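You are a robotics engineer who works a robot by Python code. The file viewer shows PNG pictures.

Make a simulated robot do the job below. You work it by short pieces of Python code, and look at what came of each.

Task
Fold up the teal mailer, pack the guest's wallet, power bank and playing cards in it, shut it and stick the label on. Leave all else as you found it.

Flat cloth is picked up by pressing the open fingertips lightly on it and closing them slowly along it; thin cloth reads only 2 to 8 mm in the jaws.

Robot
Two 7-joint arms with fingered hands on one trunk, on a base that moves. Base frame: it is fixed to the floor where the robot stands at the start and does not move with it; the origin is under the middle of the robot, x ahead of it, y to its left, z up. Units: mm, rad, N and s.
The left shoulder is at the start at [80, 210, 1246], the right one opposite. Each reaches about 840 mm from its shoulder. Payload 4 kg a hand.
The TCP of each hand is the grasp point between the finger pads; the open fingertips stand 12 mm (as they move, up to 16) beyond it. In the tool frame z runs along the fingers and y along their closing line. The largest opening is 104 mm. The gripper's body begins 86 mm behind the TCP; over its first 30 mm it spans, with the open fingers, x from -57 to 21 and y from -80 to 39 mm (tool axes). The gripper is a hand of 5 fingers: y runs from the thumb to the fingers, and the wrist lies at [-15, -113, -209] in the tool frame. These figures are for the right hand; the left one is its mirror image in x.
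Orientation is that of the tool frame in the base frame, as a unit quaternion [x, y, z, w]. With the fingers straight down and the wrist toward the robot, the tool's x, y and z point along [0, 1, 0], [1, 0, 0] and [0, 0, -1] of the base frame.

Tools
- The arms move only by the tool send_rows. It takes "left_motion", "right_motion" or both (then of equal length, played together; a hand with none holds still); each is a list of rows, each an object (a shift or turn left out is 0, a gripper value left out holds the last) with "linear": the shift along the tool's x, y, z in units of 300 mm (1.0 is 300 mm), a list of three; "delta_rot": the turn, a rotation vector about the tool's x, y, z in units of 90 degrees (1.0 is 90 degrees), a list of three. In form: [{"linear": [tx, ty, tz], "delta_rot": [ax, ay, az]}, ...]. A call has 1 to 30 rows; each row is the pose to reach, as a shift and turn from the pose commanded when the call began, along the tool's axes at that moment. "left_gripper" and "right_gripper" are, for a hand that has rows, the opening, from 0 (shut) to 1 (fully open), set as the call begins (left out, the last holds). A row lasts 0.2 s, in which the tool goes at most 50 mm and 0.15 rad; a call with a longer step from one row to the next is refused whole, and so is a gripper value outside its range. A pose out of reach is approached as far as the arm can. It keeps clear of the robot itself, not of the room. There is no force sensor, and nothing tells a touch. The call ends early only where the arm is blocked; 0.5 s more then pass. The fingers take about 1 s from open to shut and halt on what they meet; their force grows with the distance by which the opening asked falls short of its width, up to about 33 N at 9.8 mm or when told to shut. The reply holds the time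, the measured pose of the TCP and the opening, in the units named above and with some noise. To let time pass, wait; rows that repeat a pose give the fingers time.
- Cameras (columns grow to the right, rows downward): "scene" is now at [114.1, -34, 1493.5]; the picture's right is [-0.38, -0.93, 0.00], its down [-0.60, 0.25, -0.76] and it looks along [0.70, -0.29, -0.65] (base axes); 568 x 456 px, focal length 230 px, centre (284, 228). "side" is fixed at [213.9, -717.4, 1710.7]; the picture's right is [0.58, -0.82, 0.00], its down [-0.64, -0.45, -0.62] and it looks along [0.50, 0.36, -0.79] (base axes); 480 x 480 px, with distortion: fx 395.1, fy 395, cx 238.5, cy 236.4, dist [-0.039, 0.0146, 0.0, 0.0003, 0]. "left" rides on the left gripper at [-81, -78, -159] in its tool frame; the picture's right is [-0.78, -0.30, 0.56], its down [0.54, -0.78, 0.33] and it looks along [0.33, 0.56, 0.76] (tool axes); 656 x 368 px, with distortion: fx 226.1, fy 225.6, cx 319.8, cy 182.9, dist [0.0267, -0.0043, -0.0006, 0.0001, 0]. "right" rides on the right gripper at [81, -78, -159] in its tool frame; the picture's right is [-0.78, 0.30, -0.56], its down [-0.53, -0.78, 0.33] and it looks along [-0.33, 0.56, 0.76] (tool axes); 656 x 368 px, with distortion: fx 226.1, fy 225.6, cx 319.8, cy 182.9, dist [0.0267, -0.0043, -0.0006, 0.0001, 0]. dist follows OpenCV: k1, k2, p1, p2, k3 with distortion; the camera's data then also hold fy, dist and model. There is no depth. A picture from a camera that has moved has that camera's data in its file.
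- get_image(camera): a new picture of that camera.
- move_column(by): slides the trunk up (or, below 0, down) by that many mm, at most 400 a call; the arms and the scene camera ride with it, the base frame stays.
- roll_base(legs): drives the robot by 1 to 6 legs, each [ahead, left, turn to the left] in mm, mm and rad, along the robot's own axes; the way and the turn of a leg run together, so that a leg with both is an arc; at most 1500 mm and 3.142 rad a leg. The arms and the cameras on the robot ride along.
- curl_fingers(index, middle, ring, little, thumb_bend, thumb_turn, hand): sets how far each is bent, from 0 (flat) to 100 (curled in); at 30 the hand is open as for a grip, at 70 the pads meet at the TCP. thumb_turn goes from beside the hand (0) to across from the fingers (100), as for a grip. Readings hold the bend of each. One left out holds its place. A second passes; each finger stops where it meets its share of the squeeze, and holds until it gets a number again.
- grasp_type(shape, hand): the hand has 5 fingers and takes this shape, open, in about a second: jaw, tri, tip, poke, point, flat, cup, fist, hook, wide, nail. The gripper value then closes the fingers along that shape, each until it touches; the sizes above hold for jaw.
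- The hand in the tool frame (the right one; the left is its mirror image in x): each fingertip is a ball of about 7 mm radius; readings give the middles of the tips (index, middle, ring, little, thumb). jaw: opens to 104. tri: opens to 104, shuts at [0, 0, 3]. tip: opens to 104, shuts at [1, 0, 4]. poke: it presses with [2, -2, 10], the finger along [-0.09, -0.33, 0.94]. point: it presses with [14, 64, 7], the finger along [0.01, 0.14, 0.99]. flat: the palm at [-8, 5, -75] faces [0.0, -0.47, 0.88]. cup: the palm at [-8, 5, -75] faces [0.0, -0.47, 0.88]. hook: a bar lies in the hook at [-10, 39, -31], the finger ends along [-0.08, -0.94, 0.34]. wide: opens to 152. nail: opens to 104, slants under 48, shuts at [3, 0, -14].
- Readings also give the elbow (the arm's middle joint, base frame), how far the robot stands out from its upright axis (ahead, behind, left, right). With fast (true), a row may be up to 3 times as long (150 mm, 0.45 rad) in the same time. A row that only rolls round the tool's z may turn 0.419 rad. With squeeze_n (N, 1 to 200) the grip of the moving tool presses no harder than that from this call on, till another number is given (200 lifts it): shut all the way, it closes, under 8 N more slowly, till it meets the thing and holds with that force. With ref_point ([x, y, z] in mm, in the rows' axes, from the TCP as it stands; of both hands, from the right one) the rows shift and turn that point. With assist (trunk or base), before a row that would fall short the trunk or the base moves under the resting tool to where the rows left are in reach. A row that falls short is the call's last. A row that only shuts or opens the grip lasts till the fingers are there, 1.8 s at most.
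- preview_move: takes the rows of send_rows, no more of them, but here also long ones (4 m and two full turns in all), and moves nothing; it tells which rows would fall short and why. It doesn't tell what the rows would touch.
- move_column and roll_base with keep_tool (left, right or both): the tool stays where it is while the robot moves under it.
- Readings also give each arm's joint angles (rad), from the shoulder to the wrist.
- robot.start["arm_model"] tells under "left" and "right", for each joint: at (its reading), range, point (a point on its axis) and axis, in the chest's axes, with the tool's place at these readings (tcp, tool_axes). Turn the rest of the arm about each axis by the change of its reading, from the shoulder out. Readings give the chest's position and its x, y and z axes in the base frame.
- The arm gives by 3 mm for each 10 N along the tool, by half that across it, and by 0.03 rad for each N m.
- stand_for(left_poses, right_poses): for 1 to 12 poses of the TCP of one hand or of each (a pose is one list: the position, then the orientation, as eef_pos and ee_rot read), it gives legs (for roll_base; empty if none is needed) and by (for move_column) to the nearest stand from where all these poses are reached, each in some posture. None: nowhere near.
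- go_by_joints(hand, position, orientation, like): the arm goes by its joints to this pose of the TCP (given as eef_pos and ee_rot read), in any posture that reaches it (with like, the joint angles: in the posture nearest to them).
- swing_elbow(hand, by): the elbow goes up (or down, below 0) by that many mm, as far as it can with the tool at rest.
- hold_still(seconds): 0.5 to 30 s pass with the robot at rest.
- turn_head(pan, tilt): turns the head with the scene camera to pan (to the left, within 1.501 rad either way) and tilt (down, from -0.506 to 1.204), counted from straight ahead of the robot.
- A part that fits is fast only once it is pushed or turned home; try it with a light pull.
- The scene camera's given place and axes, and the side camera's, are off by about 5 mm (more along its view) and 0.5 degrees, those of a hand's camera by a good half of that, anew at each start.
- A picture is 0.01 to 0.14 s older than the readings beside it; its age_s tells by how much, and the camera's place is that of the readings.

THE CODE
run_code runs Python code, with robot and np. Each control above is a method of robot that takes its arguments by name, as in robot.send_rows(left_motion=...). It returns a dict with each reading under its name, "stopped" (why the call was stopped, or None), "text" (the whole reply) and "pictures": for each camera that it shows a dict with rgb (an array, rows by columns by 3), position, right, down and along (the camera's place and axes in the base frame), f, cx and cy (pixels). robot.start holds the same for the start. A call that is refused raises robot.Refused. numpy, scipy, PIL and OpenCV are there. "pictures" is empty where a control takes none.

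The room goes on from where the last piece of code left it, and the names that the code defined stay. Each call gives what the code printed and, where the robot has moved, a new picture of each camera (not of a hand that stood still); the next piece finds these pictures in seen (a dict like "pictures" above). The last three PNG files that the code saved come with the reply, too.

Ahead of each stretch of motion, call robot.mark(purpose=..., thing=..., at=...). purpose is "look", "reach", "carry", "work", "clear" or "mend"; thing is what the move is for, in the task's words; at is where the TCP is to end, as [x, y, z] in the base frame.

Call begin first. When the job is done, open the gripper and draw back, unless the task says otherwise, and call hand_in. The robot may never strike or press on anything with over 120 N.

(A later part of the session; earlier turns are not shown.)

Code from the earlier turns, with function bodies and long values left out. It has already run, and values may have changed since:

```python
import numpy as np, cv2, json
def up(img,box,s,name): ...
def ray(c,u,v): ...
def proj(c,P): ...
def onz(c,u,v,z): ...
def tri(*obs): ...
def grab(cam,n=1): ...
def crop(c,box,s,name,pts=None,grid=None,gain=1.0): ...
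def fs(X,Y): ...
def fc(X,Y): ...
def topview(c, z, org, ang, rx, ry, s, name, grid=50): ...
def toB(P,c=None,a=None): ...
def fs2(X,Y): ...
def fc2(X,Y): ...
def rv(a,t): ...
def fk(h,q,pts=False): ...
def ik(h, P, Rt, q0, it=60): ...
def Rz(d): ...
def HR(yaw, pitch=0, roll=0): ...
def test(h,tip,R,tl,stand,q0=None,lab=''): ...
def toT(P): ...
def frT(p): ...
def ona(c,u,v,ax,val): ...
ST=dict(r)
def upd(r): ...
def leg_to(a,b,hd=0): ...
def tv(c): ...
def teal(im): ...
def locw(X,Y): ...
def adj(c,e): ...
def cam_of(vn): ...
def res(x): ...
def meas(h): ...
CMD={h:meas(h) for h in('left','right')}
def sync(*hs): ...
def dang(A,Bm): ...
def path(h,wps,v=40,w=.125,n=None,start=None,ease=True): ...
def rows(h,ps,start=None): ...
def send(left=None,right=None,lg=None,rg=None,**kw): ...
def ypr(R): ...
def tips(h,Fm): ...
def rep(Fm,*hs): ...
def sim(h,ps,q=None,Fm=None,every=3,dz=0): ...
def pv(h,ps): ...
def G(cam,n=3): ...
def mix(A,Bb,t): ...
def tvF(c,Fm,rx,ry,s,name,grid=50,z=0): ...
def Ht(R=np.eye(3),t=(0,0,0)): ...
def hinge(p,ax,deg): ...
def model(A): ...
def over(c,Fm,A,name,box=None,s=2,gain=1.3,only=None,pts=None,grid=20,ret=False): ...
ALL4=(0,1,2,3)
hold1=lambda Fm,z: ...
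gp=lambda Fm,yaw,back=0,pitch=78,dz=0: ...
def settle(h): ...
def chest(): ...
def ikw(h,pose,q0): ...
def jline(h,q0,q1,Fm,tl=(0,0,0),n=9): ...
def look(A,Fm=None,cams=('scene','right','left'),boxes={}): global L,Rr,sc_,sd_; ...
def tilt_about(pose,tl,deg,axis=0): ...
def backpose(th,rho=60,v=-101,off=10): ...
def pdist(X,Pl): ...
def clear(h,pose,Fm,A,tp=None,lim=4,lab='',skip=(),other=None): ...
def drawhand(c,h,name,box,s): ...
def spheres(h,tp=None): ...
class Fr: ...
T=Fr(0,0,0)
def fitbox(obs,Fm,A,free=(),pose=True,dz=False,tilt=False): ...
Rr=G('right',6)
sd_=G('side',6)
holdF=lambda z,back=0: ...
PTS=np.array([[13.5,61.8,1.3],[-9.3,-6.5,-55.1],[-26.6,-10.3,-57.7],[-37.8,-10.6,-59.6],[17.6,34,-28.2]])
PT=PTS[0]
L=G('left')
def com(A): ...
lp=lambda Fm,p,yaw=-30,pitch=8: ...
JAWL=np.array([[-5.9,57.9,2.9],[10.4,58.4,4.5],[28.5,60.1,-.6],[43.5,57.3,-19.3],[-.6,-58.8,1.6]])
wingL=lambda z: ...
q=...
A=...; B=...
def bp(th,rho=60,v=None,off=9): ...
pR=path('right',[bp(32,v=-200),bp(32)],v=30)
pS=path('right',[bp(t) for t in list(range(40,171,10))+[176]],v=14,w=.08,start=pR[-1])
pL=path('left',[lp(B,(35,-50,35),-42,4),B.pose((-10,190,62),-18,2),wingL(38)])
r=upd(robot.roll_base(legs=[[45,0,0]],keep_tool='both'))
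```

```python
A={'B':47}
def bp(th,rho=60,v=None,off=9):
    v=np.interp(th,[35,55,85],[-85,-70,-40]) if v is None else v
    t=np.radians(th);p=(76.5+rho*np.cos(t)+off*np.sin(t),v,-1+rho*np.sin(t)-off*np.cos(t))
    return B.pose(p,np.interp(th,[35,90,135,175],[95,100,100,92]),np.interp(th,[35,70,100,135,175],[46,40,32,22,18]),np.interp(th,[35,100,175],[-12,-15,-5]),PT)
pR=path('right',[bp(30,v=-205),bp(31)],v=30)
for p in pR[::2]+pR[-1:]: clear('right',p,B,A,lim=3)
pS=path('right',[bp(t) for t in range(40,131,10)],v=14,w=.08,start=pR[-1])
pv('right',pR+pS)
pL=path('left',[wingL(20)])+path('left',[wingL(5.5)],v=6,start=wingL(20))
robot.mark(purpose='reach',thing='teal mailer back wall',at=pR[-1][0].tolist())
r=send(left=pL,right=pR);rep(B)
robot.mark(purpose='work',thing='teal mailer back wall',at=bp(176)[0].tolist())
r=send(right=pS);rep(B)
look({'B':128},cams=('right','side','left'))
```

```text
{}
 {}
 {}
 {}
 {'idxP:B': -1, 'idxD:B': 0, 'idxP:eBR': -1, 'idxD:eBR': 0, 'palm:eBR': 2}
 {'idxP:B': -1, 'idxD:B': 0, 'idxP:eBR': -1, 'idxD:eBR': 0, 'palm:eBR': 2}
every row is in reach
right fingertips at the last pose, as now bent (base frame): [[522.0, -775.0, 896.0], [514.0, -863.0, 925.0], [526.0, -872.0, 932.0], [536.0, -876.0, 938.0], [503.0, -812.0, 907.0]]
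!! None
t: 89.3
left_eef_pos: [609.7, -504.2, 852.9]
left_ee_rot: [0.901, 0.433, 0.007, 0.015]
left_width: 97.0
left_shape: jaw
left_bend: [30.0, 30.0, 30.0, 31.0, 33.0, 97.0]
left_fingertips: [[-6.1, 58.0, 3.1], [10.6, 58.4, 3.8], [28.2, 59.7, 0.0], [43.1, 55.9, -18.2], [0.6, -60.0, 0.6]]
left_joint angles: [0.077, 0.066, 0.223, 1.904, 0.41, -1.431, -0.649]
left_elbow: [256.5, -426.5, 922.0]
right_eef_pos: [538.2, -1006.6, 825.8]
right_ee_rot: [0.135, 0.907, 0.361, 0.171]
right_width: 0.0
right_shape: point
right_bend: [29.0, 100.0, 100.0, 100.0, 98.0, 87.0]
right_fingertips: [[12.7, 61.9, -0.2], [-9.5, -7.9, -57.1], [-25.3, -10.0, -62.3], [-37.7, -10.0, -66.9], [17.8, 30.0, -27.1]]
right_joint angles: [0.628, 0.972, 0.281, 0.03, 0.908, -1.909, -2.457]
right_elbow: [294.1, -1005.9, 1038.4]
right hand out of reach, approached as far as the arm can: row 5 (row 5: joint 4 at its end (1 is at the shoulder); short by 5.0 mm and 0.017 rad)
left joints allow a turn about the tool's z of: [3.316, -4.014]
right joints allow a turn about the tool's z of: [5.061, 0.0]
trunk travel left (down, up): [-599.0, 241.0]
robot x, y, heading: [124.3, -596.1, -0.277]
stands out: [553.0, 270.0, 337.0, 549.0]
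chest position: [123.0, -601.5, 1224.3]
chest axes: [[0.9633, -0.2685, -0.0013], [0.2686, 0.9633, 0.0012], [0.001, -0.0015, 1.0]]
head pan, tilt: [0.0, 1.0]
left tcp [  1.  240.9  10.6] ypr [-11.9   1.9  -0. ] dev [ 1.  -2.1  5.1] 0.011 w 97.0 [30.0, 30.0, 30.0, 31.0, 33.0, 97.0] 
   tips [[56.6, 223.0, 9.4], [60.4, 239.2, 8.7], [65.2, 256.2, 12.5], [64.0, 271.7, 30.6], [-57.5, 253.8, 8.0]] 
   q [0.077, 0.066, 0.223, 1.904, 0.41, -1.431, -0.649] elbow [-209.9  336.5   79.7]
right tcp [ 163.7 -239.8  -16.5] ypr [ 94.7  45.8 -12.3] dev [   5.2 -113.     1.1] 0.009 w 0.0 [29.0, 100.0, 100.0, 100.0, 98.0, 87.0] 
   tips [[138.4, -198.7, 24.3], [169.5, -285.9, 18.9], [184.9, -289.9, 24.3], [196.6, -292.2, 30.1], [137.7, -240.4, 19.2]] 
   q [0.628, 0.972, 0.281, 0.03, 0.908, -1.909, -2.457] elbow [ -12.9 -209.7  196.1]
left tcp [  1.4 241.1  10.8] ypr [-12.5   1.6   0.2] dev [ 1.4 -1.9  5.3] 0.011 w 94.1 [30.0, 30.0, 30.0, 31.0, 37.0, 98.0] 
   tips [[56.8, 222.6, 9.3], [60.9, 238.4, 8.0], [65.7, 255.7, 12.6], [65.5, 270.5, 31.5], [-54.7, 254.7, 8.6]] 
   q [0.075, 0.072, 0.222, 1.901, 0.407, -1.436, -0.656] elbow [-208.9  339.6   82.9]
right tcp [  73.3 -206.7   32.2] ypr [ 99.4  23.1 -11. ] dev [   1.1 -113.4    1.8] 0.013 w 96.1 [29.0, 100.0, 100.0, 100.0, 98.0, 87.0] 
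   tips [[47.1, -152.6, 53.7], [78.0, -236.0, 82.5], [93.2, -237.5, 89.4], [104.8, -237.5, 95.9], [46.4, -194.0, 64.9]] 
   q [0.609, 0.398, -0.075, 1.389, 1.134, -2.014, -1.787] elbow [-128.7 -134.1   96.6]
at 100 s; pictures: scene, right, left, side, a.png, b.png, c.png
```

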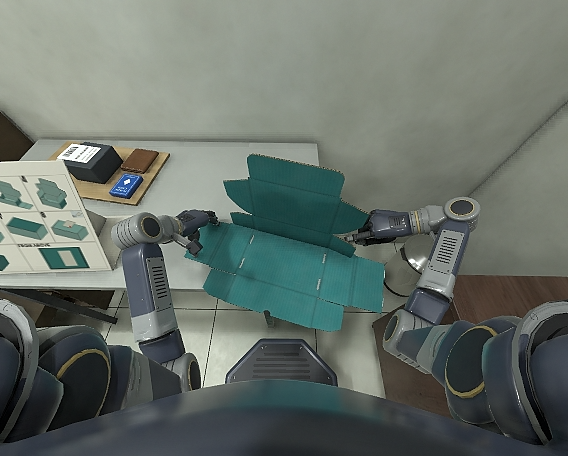

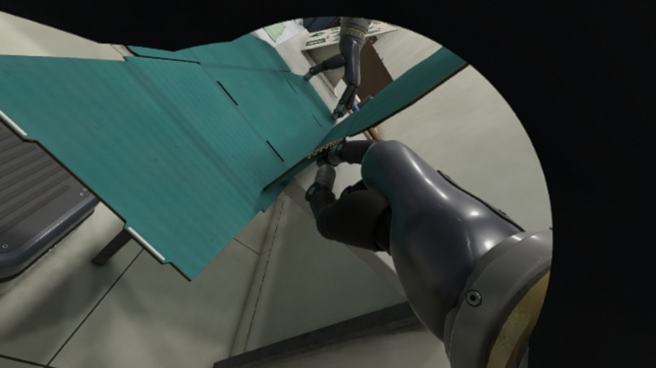

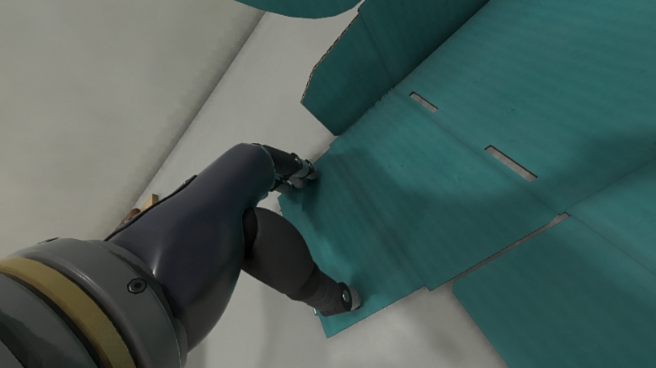

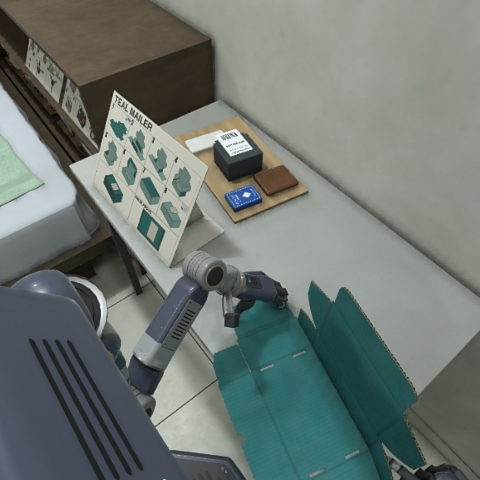

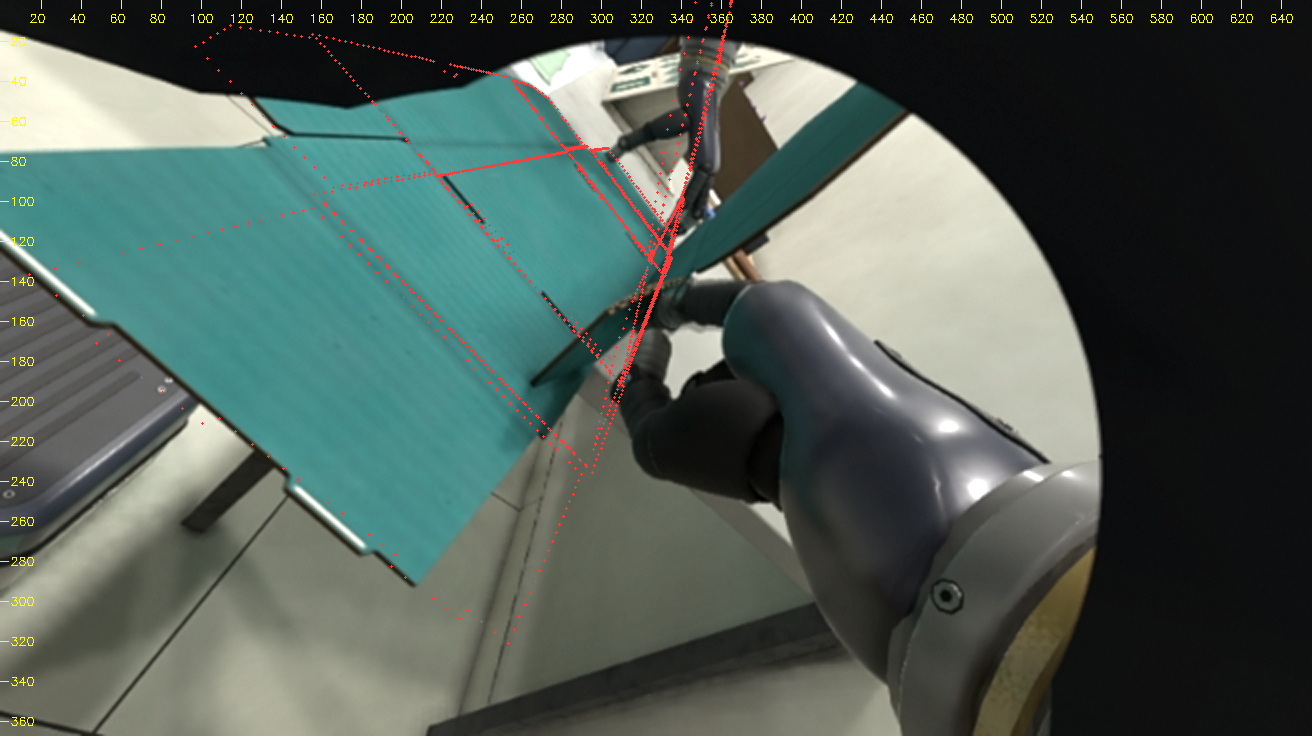

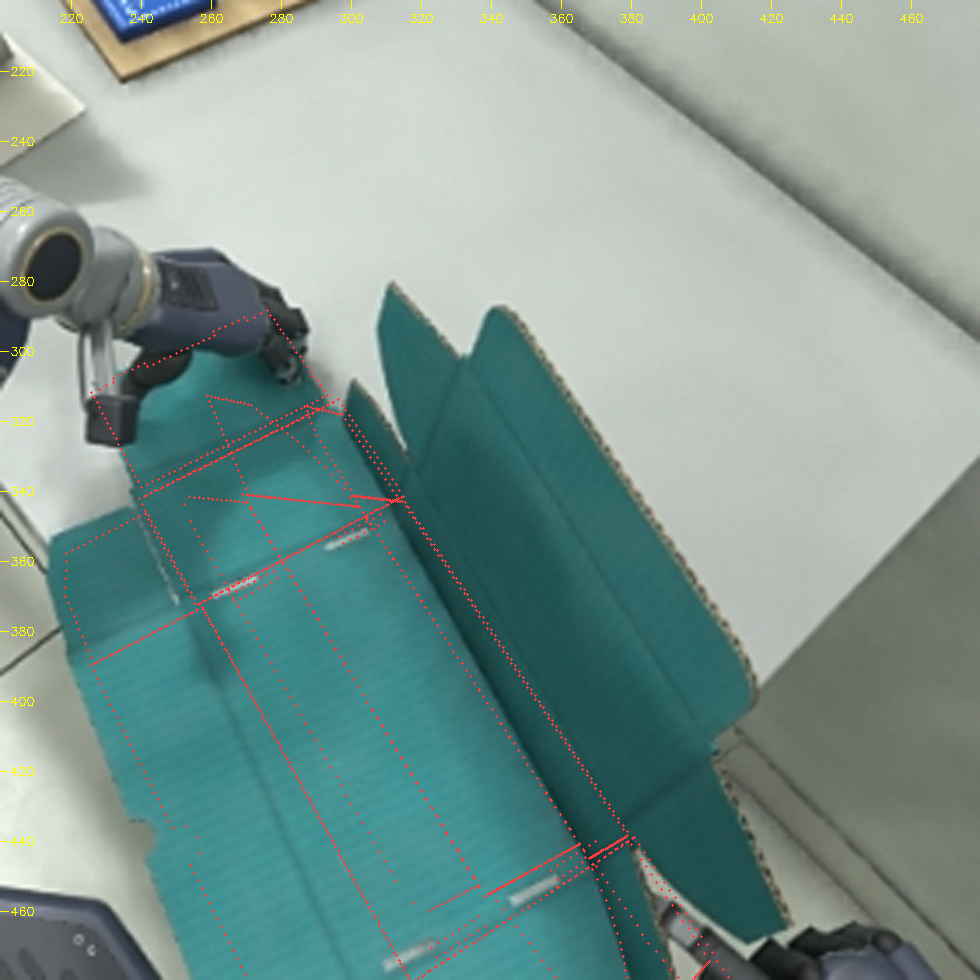

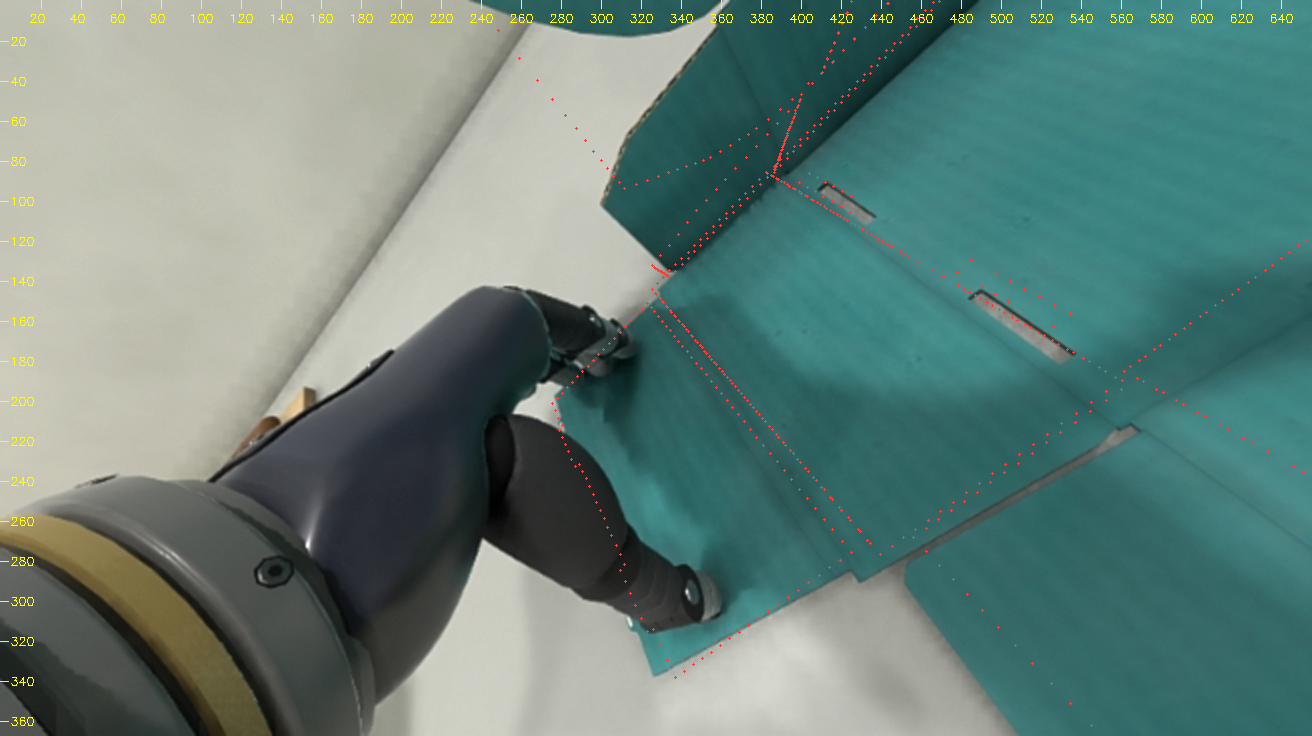

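```python
_send=send
def send(*a,**k):
    r=_send(*a,**k)
    if r['stopped'] or 'short' in r['text']:
        sync(*[h for h in('left','right') if k.get(h) is not None and (h+' hand' in r['text'] or r['stopped'])]);raise RuntimeError('move ended early')
    return r
sync('right')
B,A=fitbox([(L,(423.5,100.5),'slotL1',ALL4),(L,(511,163),'slotL-1',ALL4),(L,(326.5,337),'iL',1),(L,(277,197),'iL',10),(L,(300.5,101),'eBL',2),(sd_,(311,280),'fL',5),(sd_,(352,453.5),'slotR1',ALL4),(sd_,(316.5,473),'slotR-1',ALL4),(Rr,(207,292),'iR',10),(Rr,(265,191),'eBR',1),(Rr,(453,56),'fR',5)],B,{'B':100},free=['B','lid','eBR'])
print(tips('right',B))
def bp(th,rho=60,v=-40,off=9):
    t=np.radians(th);p=(76.5+rho*np.cos(t)+off*np.sin(t),v,-1+rho*np.sin(t)-off*np.cos(t))
    return B.pose(p,np.interp(th,[35,90,135,175],[95,100,100,92]),np.interp(th,[35,70,100,135,175],[46,40,32,22,18]),np.interp(th,[35,100,175],[-12,-15,-5]),PT)
p1=path('right',[bp(104,v=-110),bp(108,v=-45)],v=25)
p2=path('right',[bp(t) for t in (118,130,140)],v=12,w=.08,start=p1[-1])
sim('right',p1+p2);pv('right',p1+p2)
```

```text
Fr(88.6,129.3,-14.7,z-0.0,rx0.0,ry0.0) {'B': 62.1, 'lid': 53.1, 'eBR': 13.1} res [-1.0, -1.0, 0.5, -3.3, 2.1, 2.8, -0.2, 1.2, -5.2, -9.8, -6.5, 6.9, 2.0, -1.6, 1.5, -1.9, -2.6, -5.6, 9.1, -1.5, 3.3, 0.0]
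[[  75.3 -150.3   53.7]
 [ 112.1 -231.4   82.6]
 [ 127.4 -231.8   89.5]
 [ 138.8 -230.9   96.1]
 [  77.6 -191.7   64.9]]
0 err 0 0.00 [0.63, 0.38, -0.11, 1.38, 1.18, -1.98, -1.79] el [-136. -132.   97.] wr [ 119. -273.  173.]
3 err 0 0.00 [0.52, 0.29, -0.13, 1.44, 1.25, -1.81, -1.76] el [-154. -111.   89.] wr [ 119. -219.  157.]
6 err 0 0.00 [0.45, 0.25, -0.17, 1.51, 1.21, -1.72, -1.68] el [-160. -103.   87.] wr [ 120. -180.  164.]
9 err 0 0.00 [0.44, 0.17, -0.19, 1.65, 1.08, -1.73, -1.56] el [-182.  -94.   84.] wr [  96. -158.  179.]
every row is in reach
right fingertips at the last pose, as now bent (base frame): [[497.0, -760.0, 888.0], [484.0, -847.0, 919.0], [495.0, -857.0, 926.0], [505.0, -862.0, 931.0], [477.0, -796.0, 900.0]]
at 102 s; pictures: scene, right, side
```

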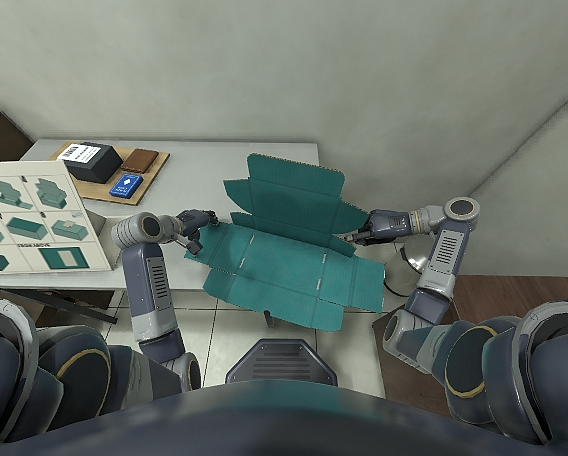

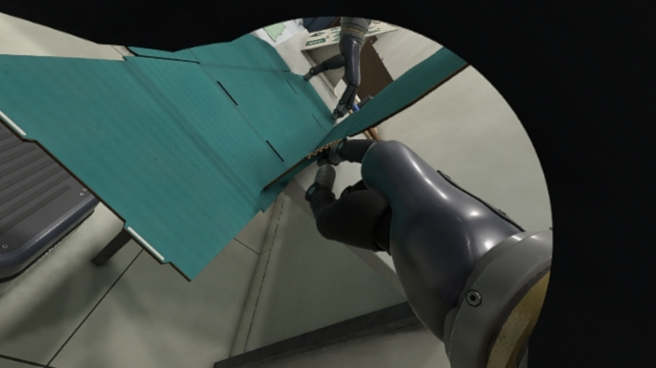

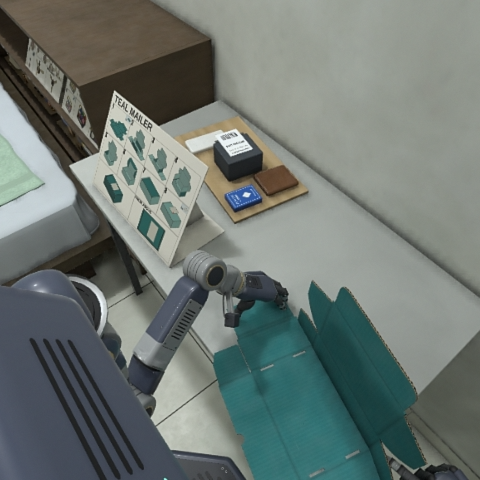

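```python
L=G('left');sd_=G('side');sc_=G('scene');Rr=G('right')
B,A=fitbox([(L,(423.5,100.5),'slotL1',ALL4),(L,(511,163),'slotL-1',ALL4),(L,(326.5,337),'iL',1),(L,(277,197),'iL',10),(sd_,(352,453.5),'slotR1',ALL4),(sd_,(316.5,473),'slotR-1',ALL4),(Rr,(191,281),'iR',10),(sd_,(311.5,280.5),'fL',5),(sd_,(404,413),'lid',1),(sd_,(300.3,307.5),'eBL',2)],B,{'B':95},free=['B'])
print(tips('right',B)[0])
over(sc_,B,A,'a.png',box=(170,130,430,350),s=4.5);over(L,B,A,'b.png')
```

```text
Fr(85.6,129.8,-15.7,z-0.0,rx0.0,ry0.0) {'B': 90.1} res [-0.1, -1.6, 0.7, -2.2, -0.3, 1.1, -0.4, -0.5, 0.1, -0.0, -0.8, -1.0, 1.2, -2.0, 0.2, -0.5, 0.5, 1.4, 0.2, 0.9]
[  80.8 -148.8   53.7]
at 111 s; pictures: a.png, b.png
```

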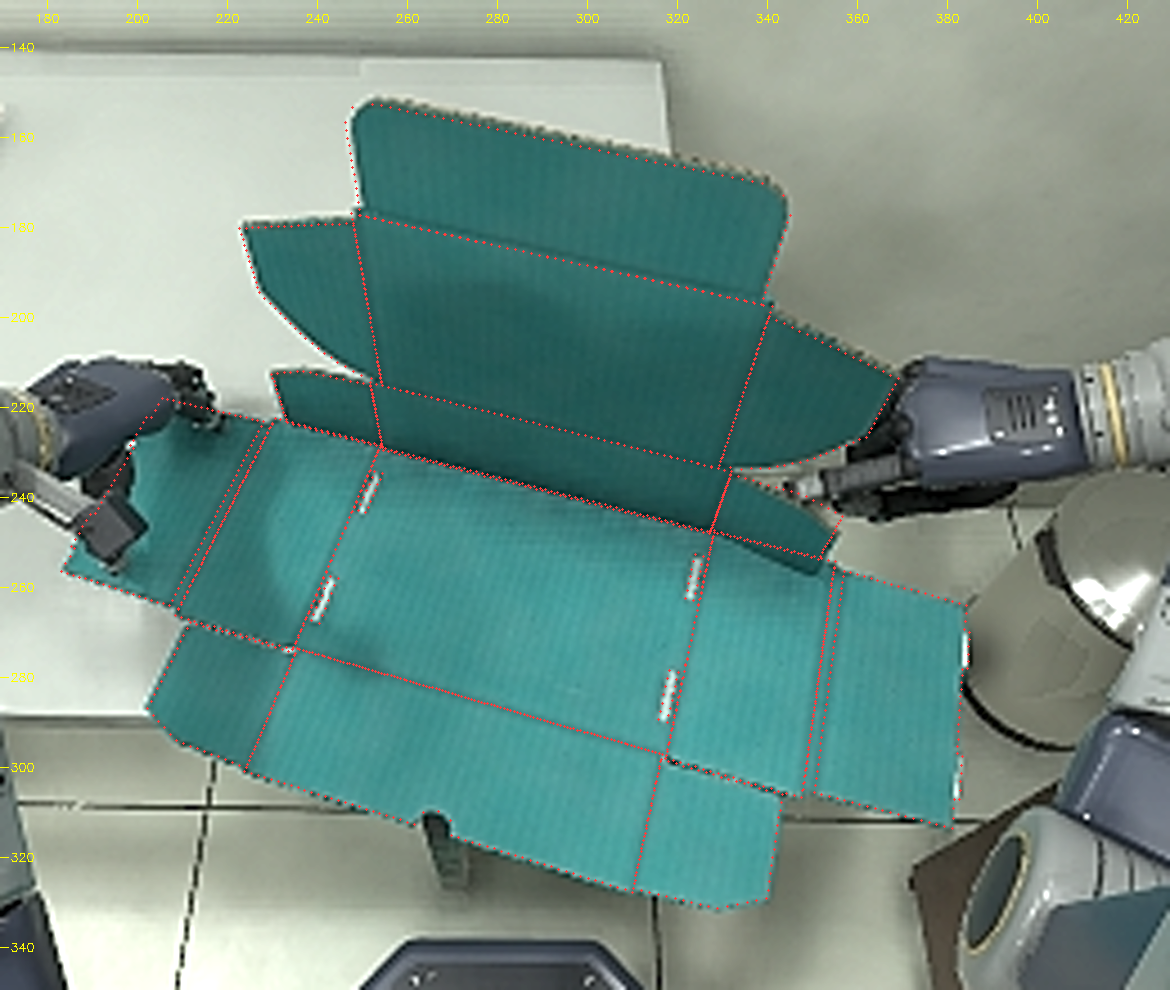

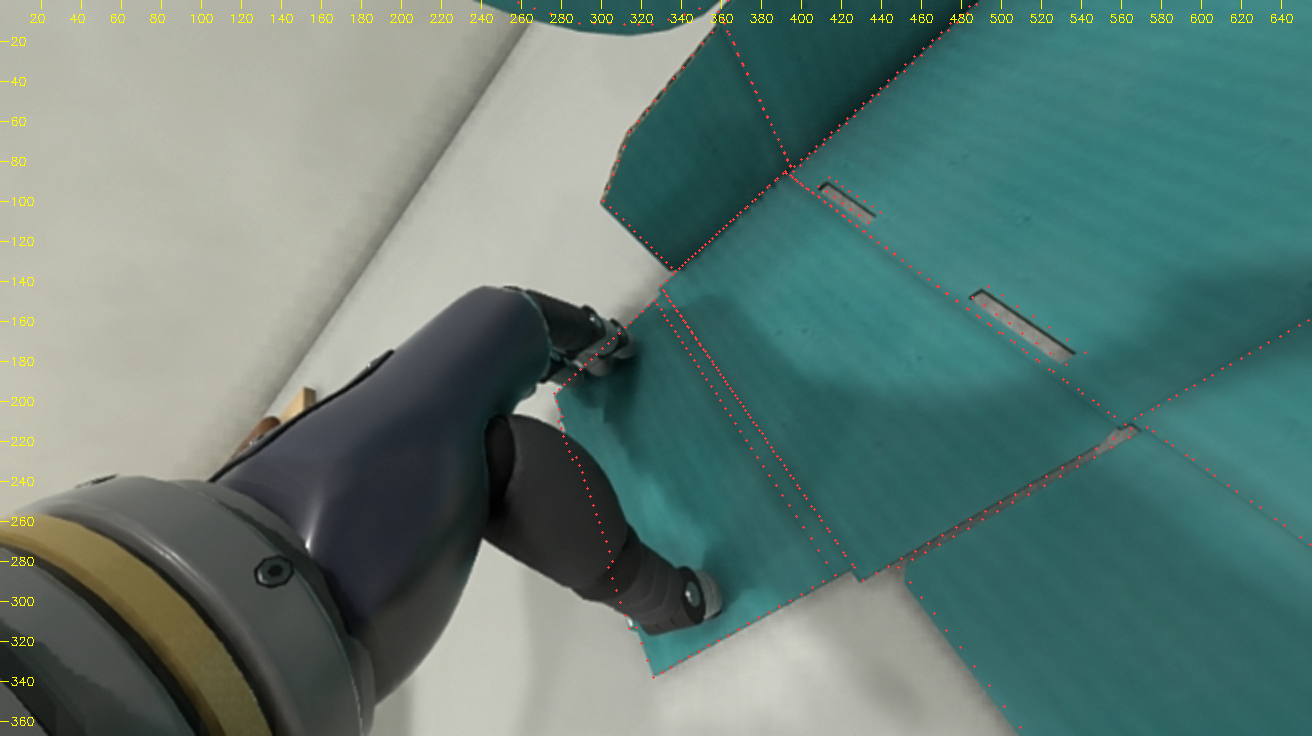

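```python
def bp(th,rho=60,v=-8,off=9):
    t=np.radians(th);p=(76.5+rho*np.cos(t)+off*np.sin(t),v,-1+rho*np.sin(t)-off*np.cos(t))
    return B.pose(p,np.interp(th,[35,90,135,175],[95,104,102,92]),np.interp(th,[35,70,100,135,175],[46,40,32,22,18]),np.interp(th,[35,100,175],[-12,-15,-5]),PT)
p1=path('right',[bp(86,v=-115),bp(88,v=-10)],v=28)
p2=path('right',[bp(t) for t in (100,115,130,145)],v=13,w=.08,start=p1[-1])
for t in(90,115,145,176): clear('right',bp(t),B,{'B':t},lab=t)
sim('right',p1+p2)
P,R=CMD['left']
r=send(left=[(P-[0,0,2.5],R)],right=p1+p2);rep(B)
look({'B':143},cams=('right','side','left'))
```

```text
90 {'idxP:B': 4, 'idxD:B': 2, 'idxP:lid': 1, 'idxD:lid': 2}
115 {'idxD:B': 2}
145 {'idxD:B': 3}
176 {'idxD:B': 3}
0 err 0 0.00 [0.64, 0.41, -0.13, 1.32, 1.2, -1.98, -1.82] el [-130. -138.  100.] wr [ 127. -279.  166.]
3 err 0 0.00 [0.51, 0.4, -0.13, 1.22, 1.33, -1.83, -1.87] el [-124. -126.   99.] wr [ 154. -234.  132.]
6 err 0 0.00 [0.37, 0.38, -0.17, 1.26, 1.34, -1.66, -1.8] el [-125. -112.   97.] wr [ 168. -168.  134.]
9 err 0 0.00 [0.37, 0.28, -0.2, 1.48, 1.22, -1.65, -1.66] el [-152. -103.   89.] wr [ 136. -149.  163.]
12 err 0 0.00 [0.37, 0.17, -0.23, 1.65, 1.07, -1.64, -1.51] el [-182.  -92.   84.] wr [ 102. -128.  178.]
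13 err 0 0.00 [0.37, 0.15, -0.23, 1.67, 1.05, -1.64, -1.5] el [-187.  -90.   83.] wr [  96. -125.  177.]
left tcp [ -0.6 240.6  10.5] ypr [-7.5  1.6  0.4] dev [-0.3 -0.6  7.5] 0.012 w 91.9 [30.0, 30.0, 30.0, 31.0, 38.0, 98.0] 
   tips [[56.2, 227.0, 9.0], [59.0, 243.1, 7.7], [62.3, 260.7, 12.4], [60.8, 275.4, 31.3], [-57.2, 247.9, 7.9]] 
   q [0.077, 0.073, 0.222, 1.899, 0.405, -1.438, -0.66] elbow [-208.4  337.6   82.8]
right tcp [ 59.3 -61.1  24.4] ypr [99.3 21.4 -8.8] dev [0.8 1.5 2.2] 0.008 w 96.1 [28.0, 100.0, 100.0, 100.0, 98.0, 87.0] 
   tips [[33.2, -5.6, 46.2], [65.5, -88.6, 75.5], [80.9, -90.0, 82.0], [92.6, -89.8, 88.1], [33.5, -47.0, 57.4]] 
   q [0.304, 0.148, -0.155, 1.684, 1.051, -1.642, -1.494] elbow [-183.6  -88.9   83.6]
at 124 s; pictures: scene, right, side, a.png, b.png, c.png
```

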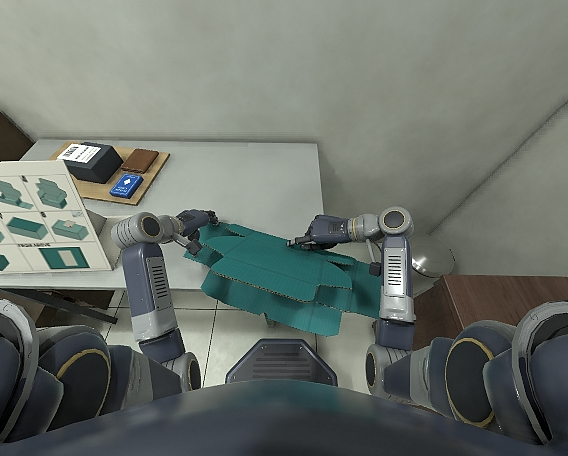

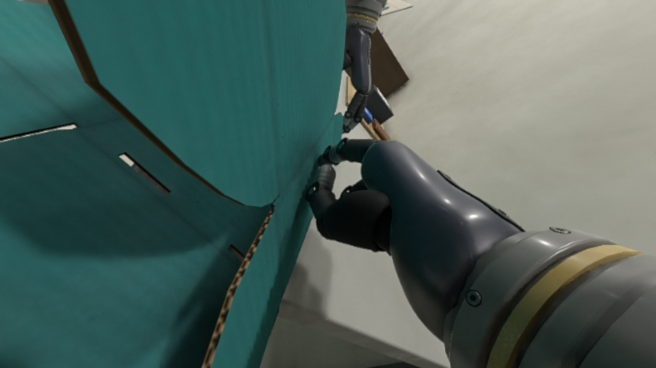

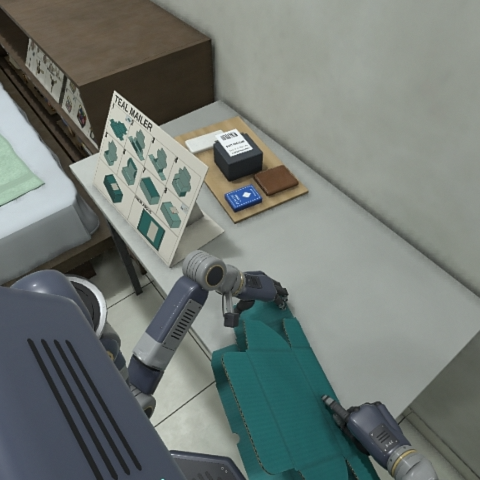

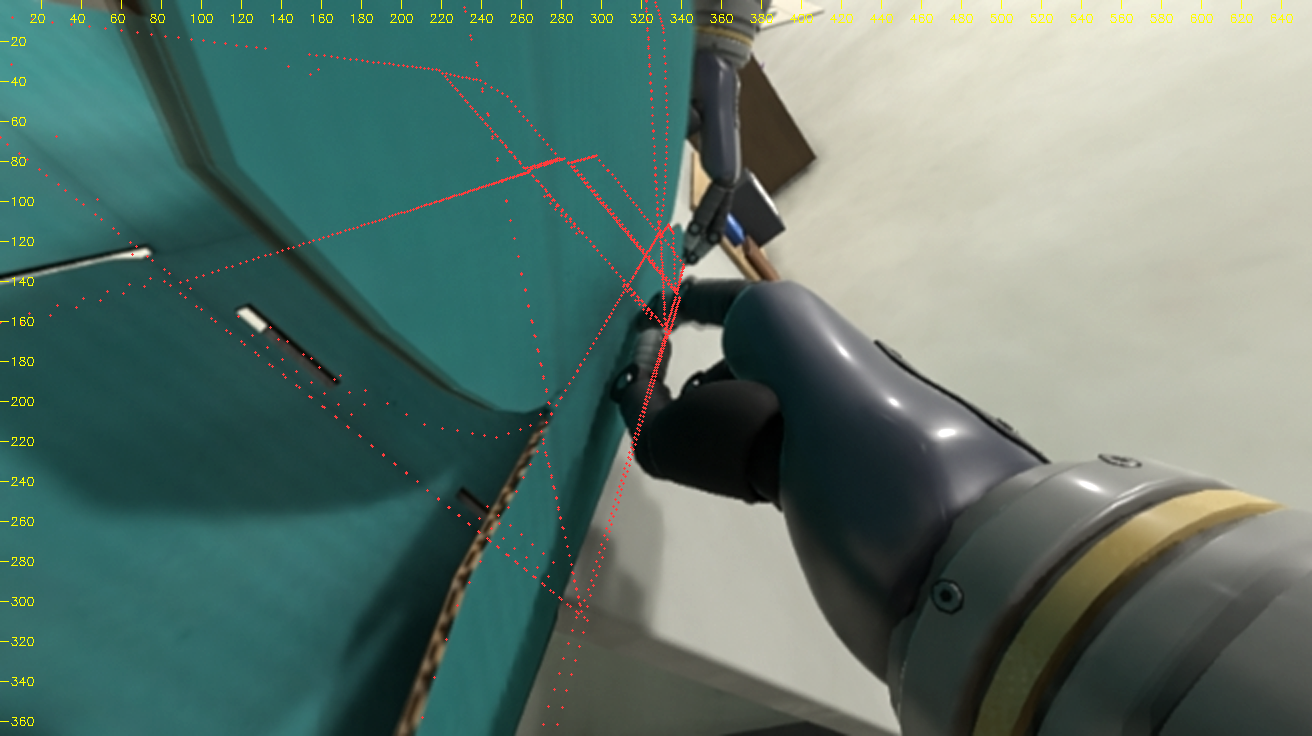

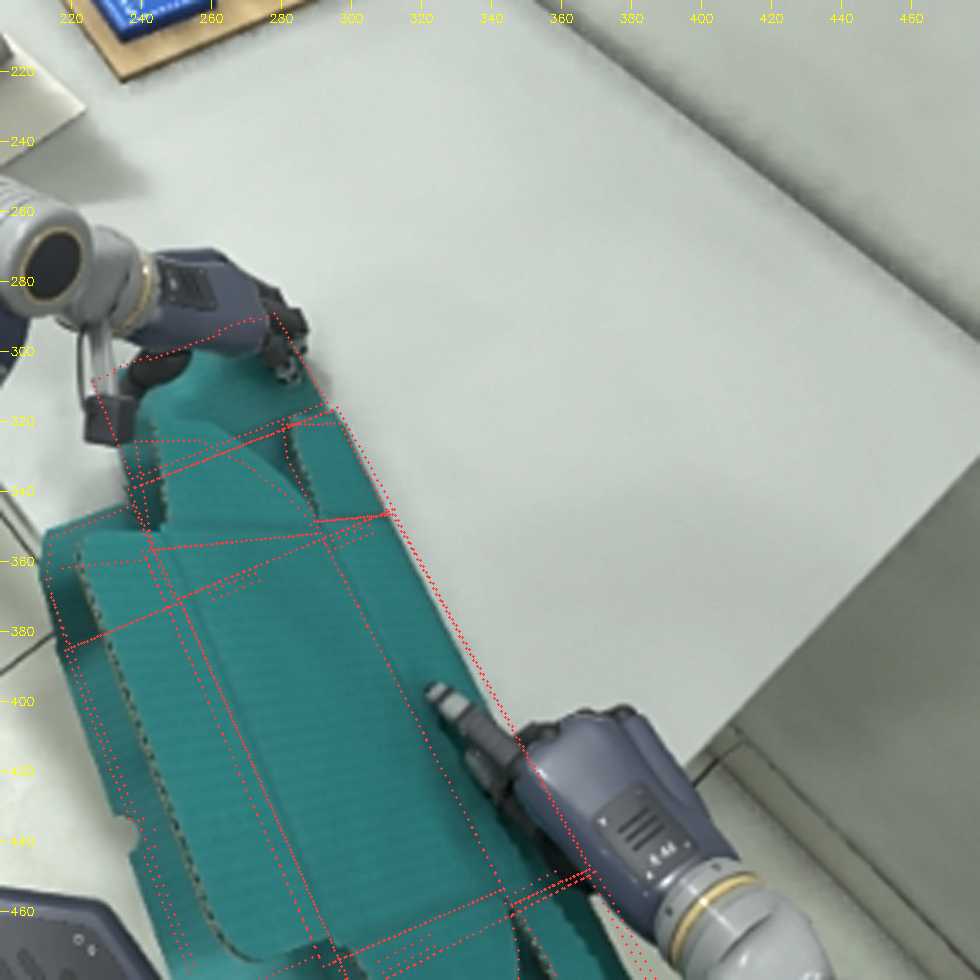

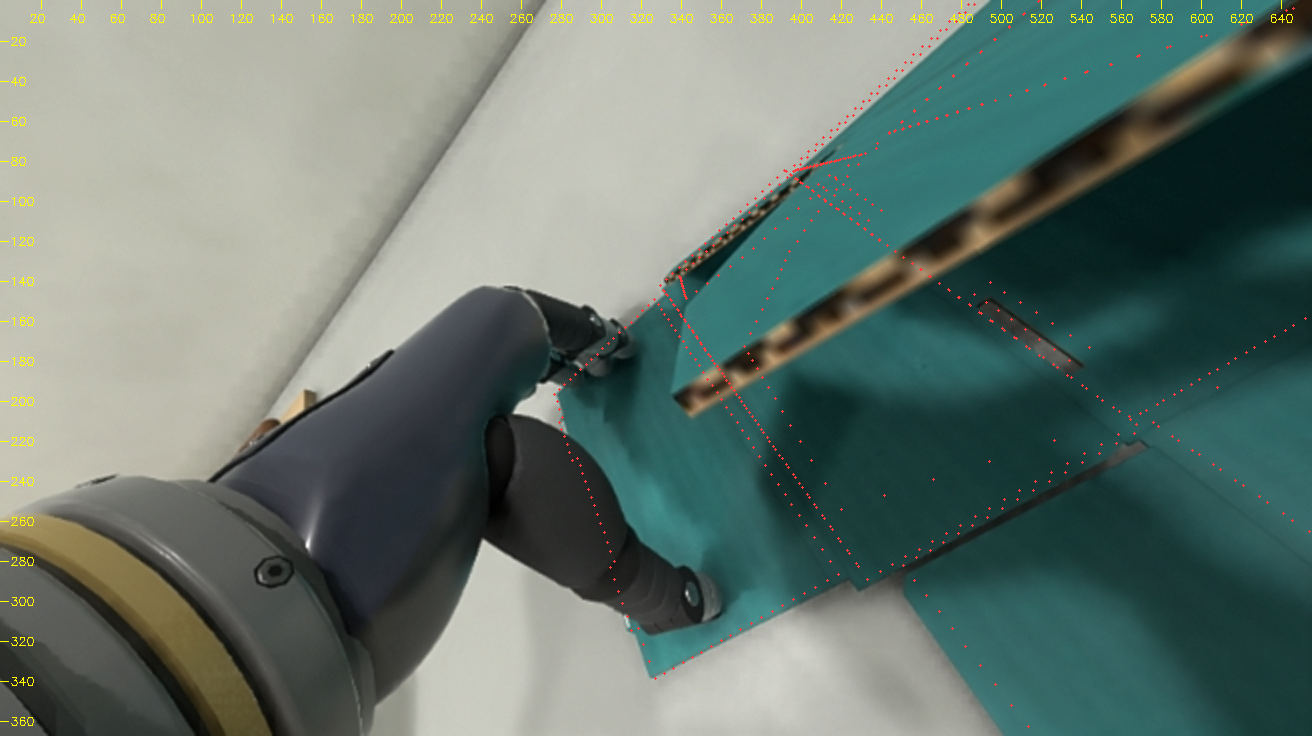

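```python
B=Fr(81.3,131.2,-16.8)
r=send(right=path('right',[bp(t,rho=57) for t in (155,167,177)],v=10,w=.08));rep(B,'right')
r=upd(robot.hold_still(seconds=2.0));rep(B,'right')
look({'B':176},cams=('right','left'))
```

```text
right tcp [ 41.9 -66.9   6.1] ypr [91.3 20.5 -4.9] dev [ 4.8 -0.3 11.7] 0.045 w 0.0 [23.0, 100.0, 100.0, 100.0, 99.0, 87.0] 
   tips [[24.8, -3.6, 32.2], [47.7, -94.2, 57.4], [63.1, -97.7, 62.9], [75.2, -99.0, 68.2], [21.9, -46.5, 42.9]] 
   q [0.305, -0.009, -0.148, 1.784, 0.983, -1.534, -1.405] elbow [-230.4  -72.    82.4]
right tcp [ 40.6 -62.1   6.8] ypr [91.1 21.1 -4.7] dev [ 3.5  4.5 12.4] 0.055 w 0.0 [27.0, 100.0, 100.0, 100.0, 98.0, 87.0] 
   tips [[22.9, -2.7, 29.6], [46.5, -89.9, 57.8], [62.0, -93.5, 63.2], [74.0, -94.9, 68.5], [19.7, -43.5, 41.6]] 
   q [0.304, -0.014, -0.152, 1.785, 0.988, -1.525, -1.401] elbow [-232.   -72.5   80.6]
at 135 s; pictures: scene, right, side, a.png, b.png
```

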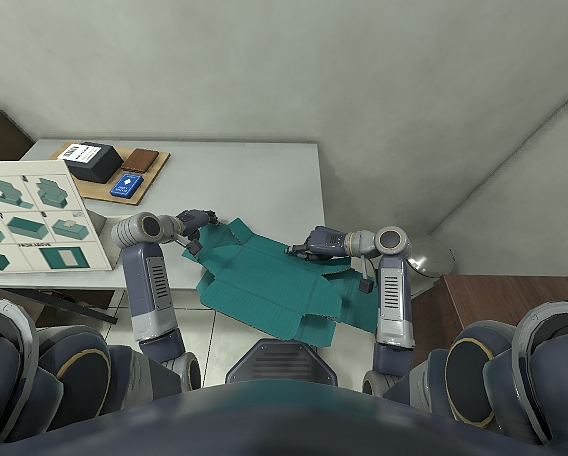

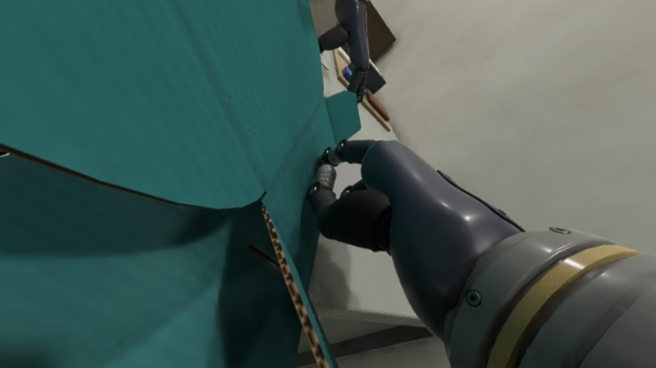

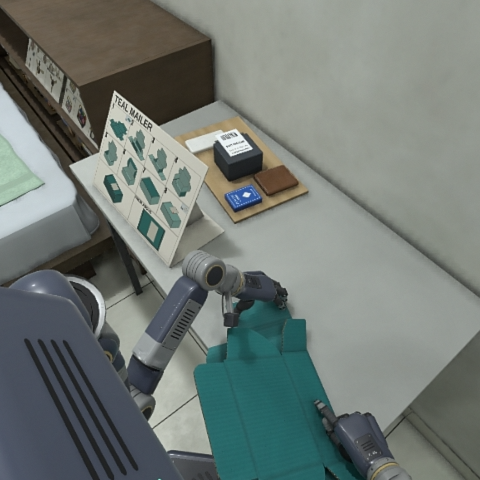

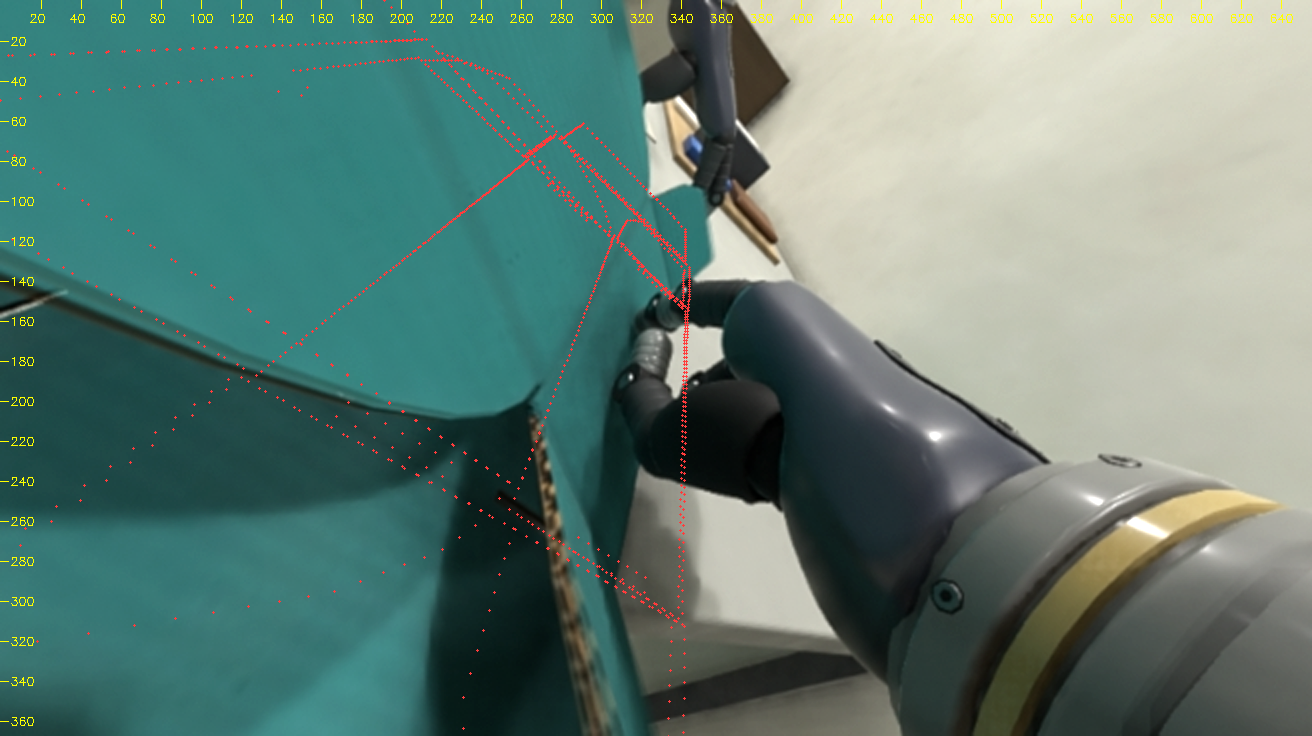

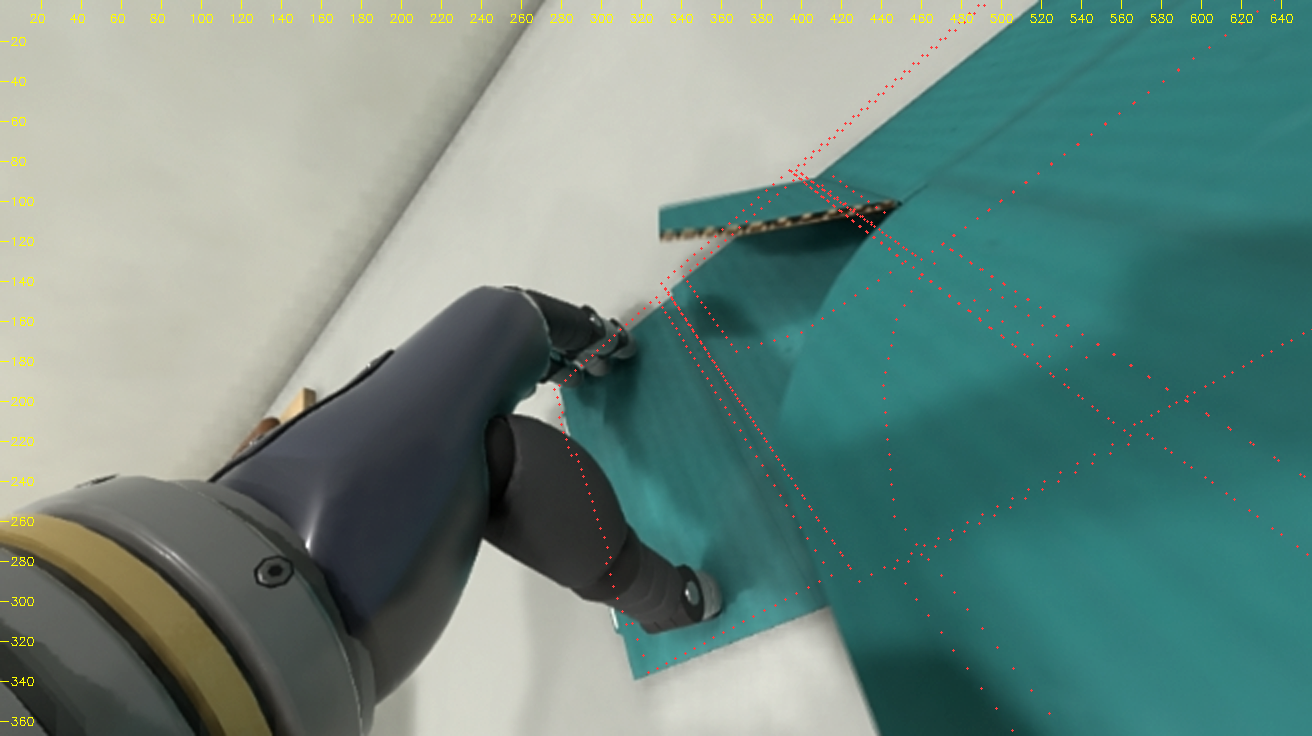

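```python
B=Fr(68,135,-20.3)
r=send(right=path('right',[bp(t,rho=52,v=-5) for t in (148,130,110,90,72)],v=13,w=.08));rep(B)
look({'B':72},cams=('right','left','scene'),boxes={'scene':((170,110,430,360),4)})
```

```text
left tcp [ -1.5 240.5  10. ] ypr [-2.6  1.6  0.4] dev [ 0.  -1.2  7. ] 0.010 w 92.0 [30.0, 30.0, 30.0, 31.0, 38.0, 97.0] 
   tips [[56.2, 231.7, 8.5], [58.4, 248.7, 7.7], [59.4, 265.9, 11.8], [56.6, 280.4, 30.7], [-59.0, 242.5, 7.6]] 
   q [0.077, 0.072, 0.222, 1.901, 0.405, -1.436, -0.658] elbow [-211.1  340.    80.6]
right tcp [132.6 -48.1  13.1] ypr [101.3  39.6 -13.6] dev [0.4 0.3 1.4] 0.006 w 96.1 [29.0, 100.0, 100.0, 100.0, 99.0, 87.0] 
   tips [[100.2, -5.4, 48.3], [141.0, -89.8, 53.2], [156.4, -91.7, 59.5], [168.0, -92.4, 65.9], [105.2, -46.9, 48.4]] 
   q [0.337, 0.255, -0.077, 1.307, 1.36, -1.606, -1.834] elbow [-157.9  -97.    91.1]
at 147 s; pictures: scene, right, side, a.png, b.png, c.png
```

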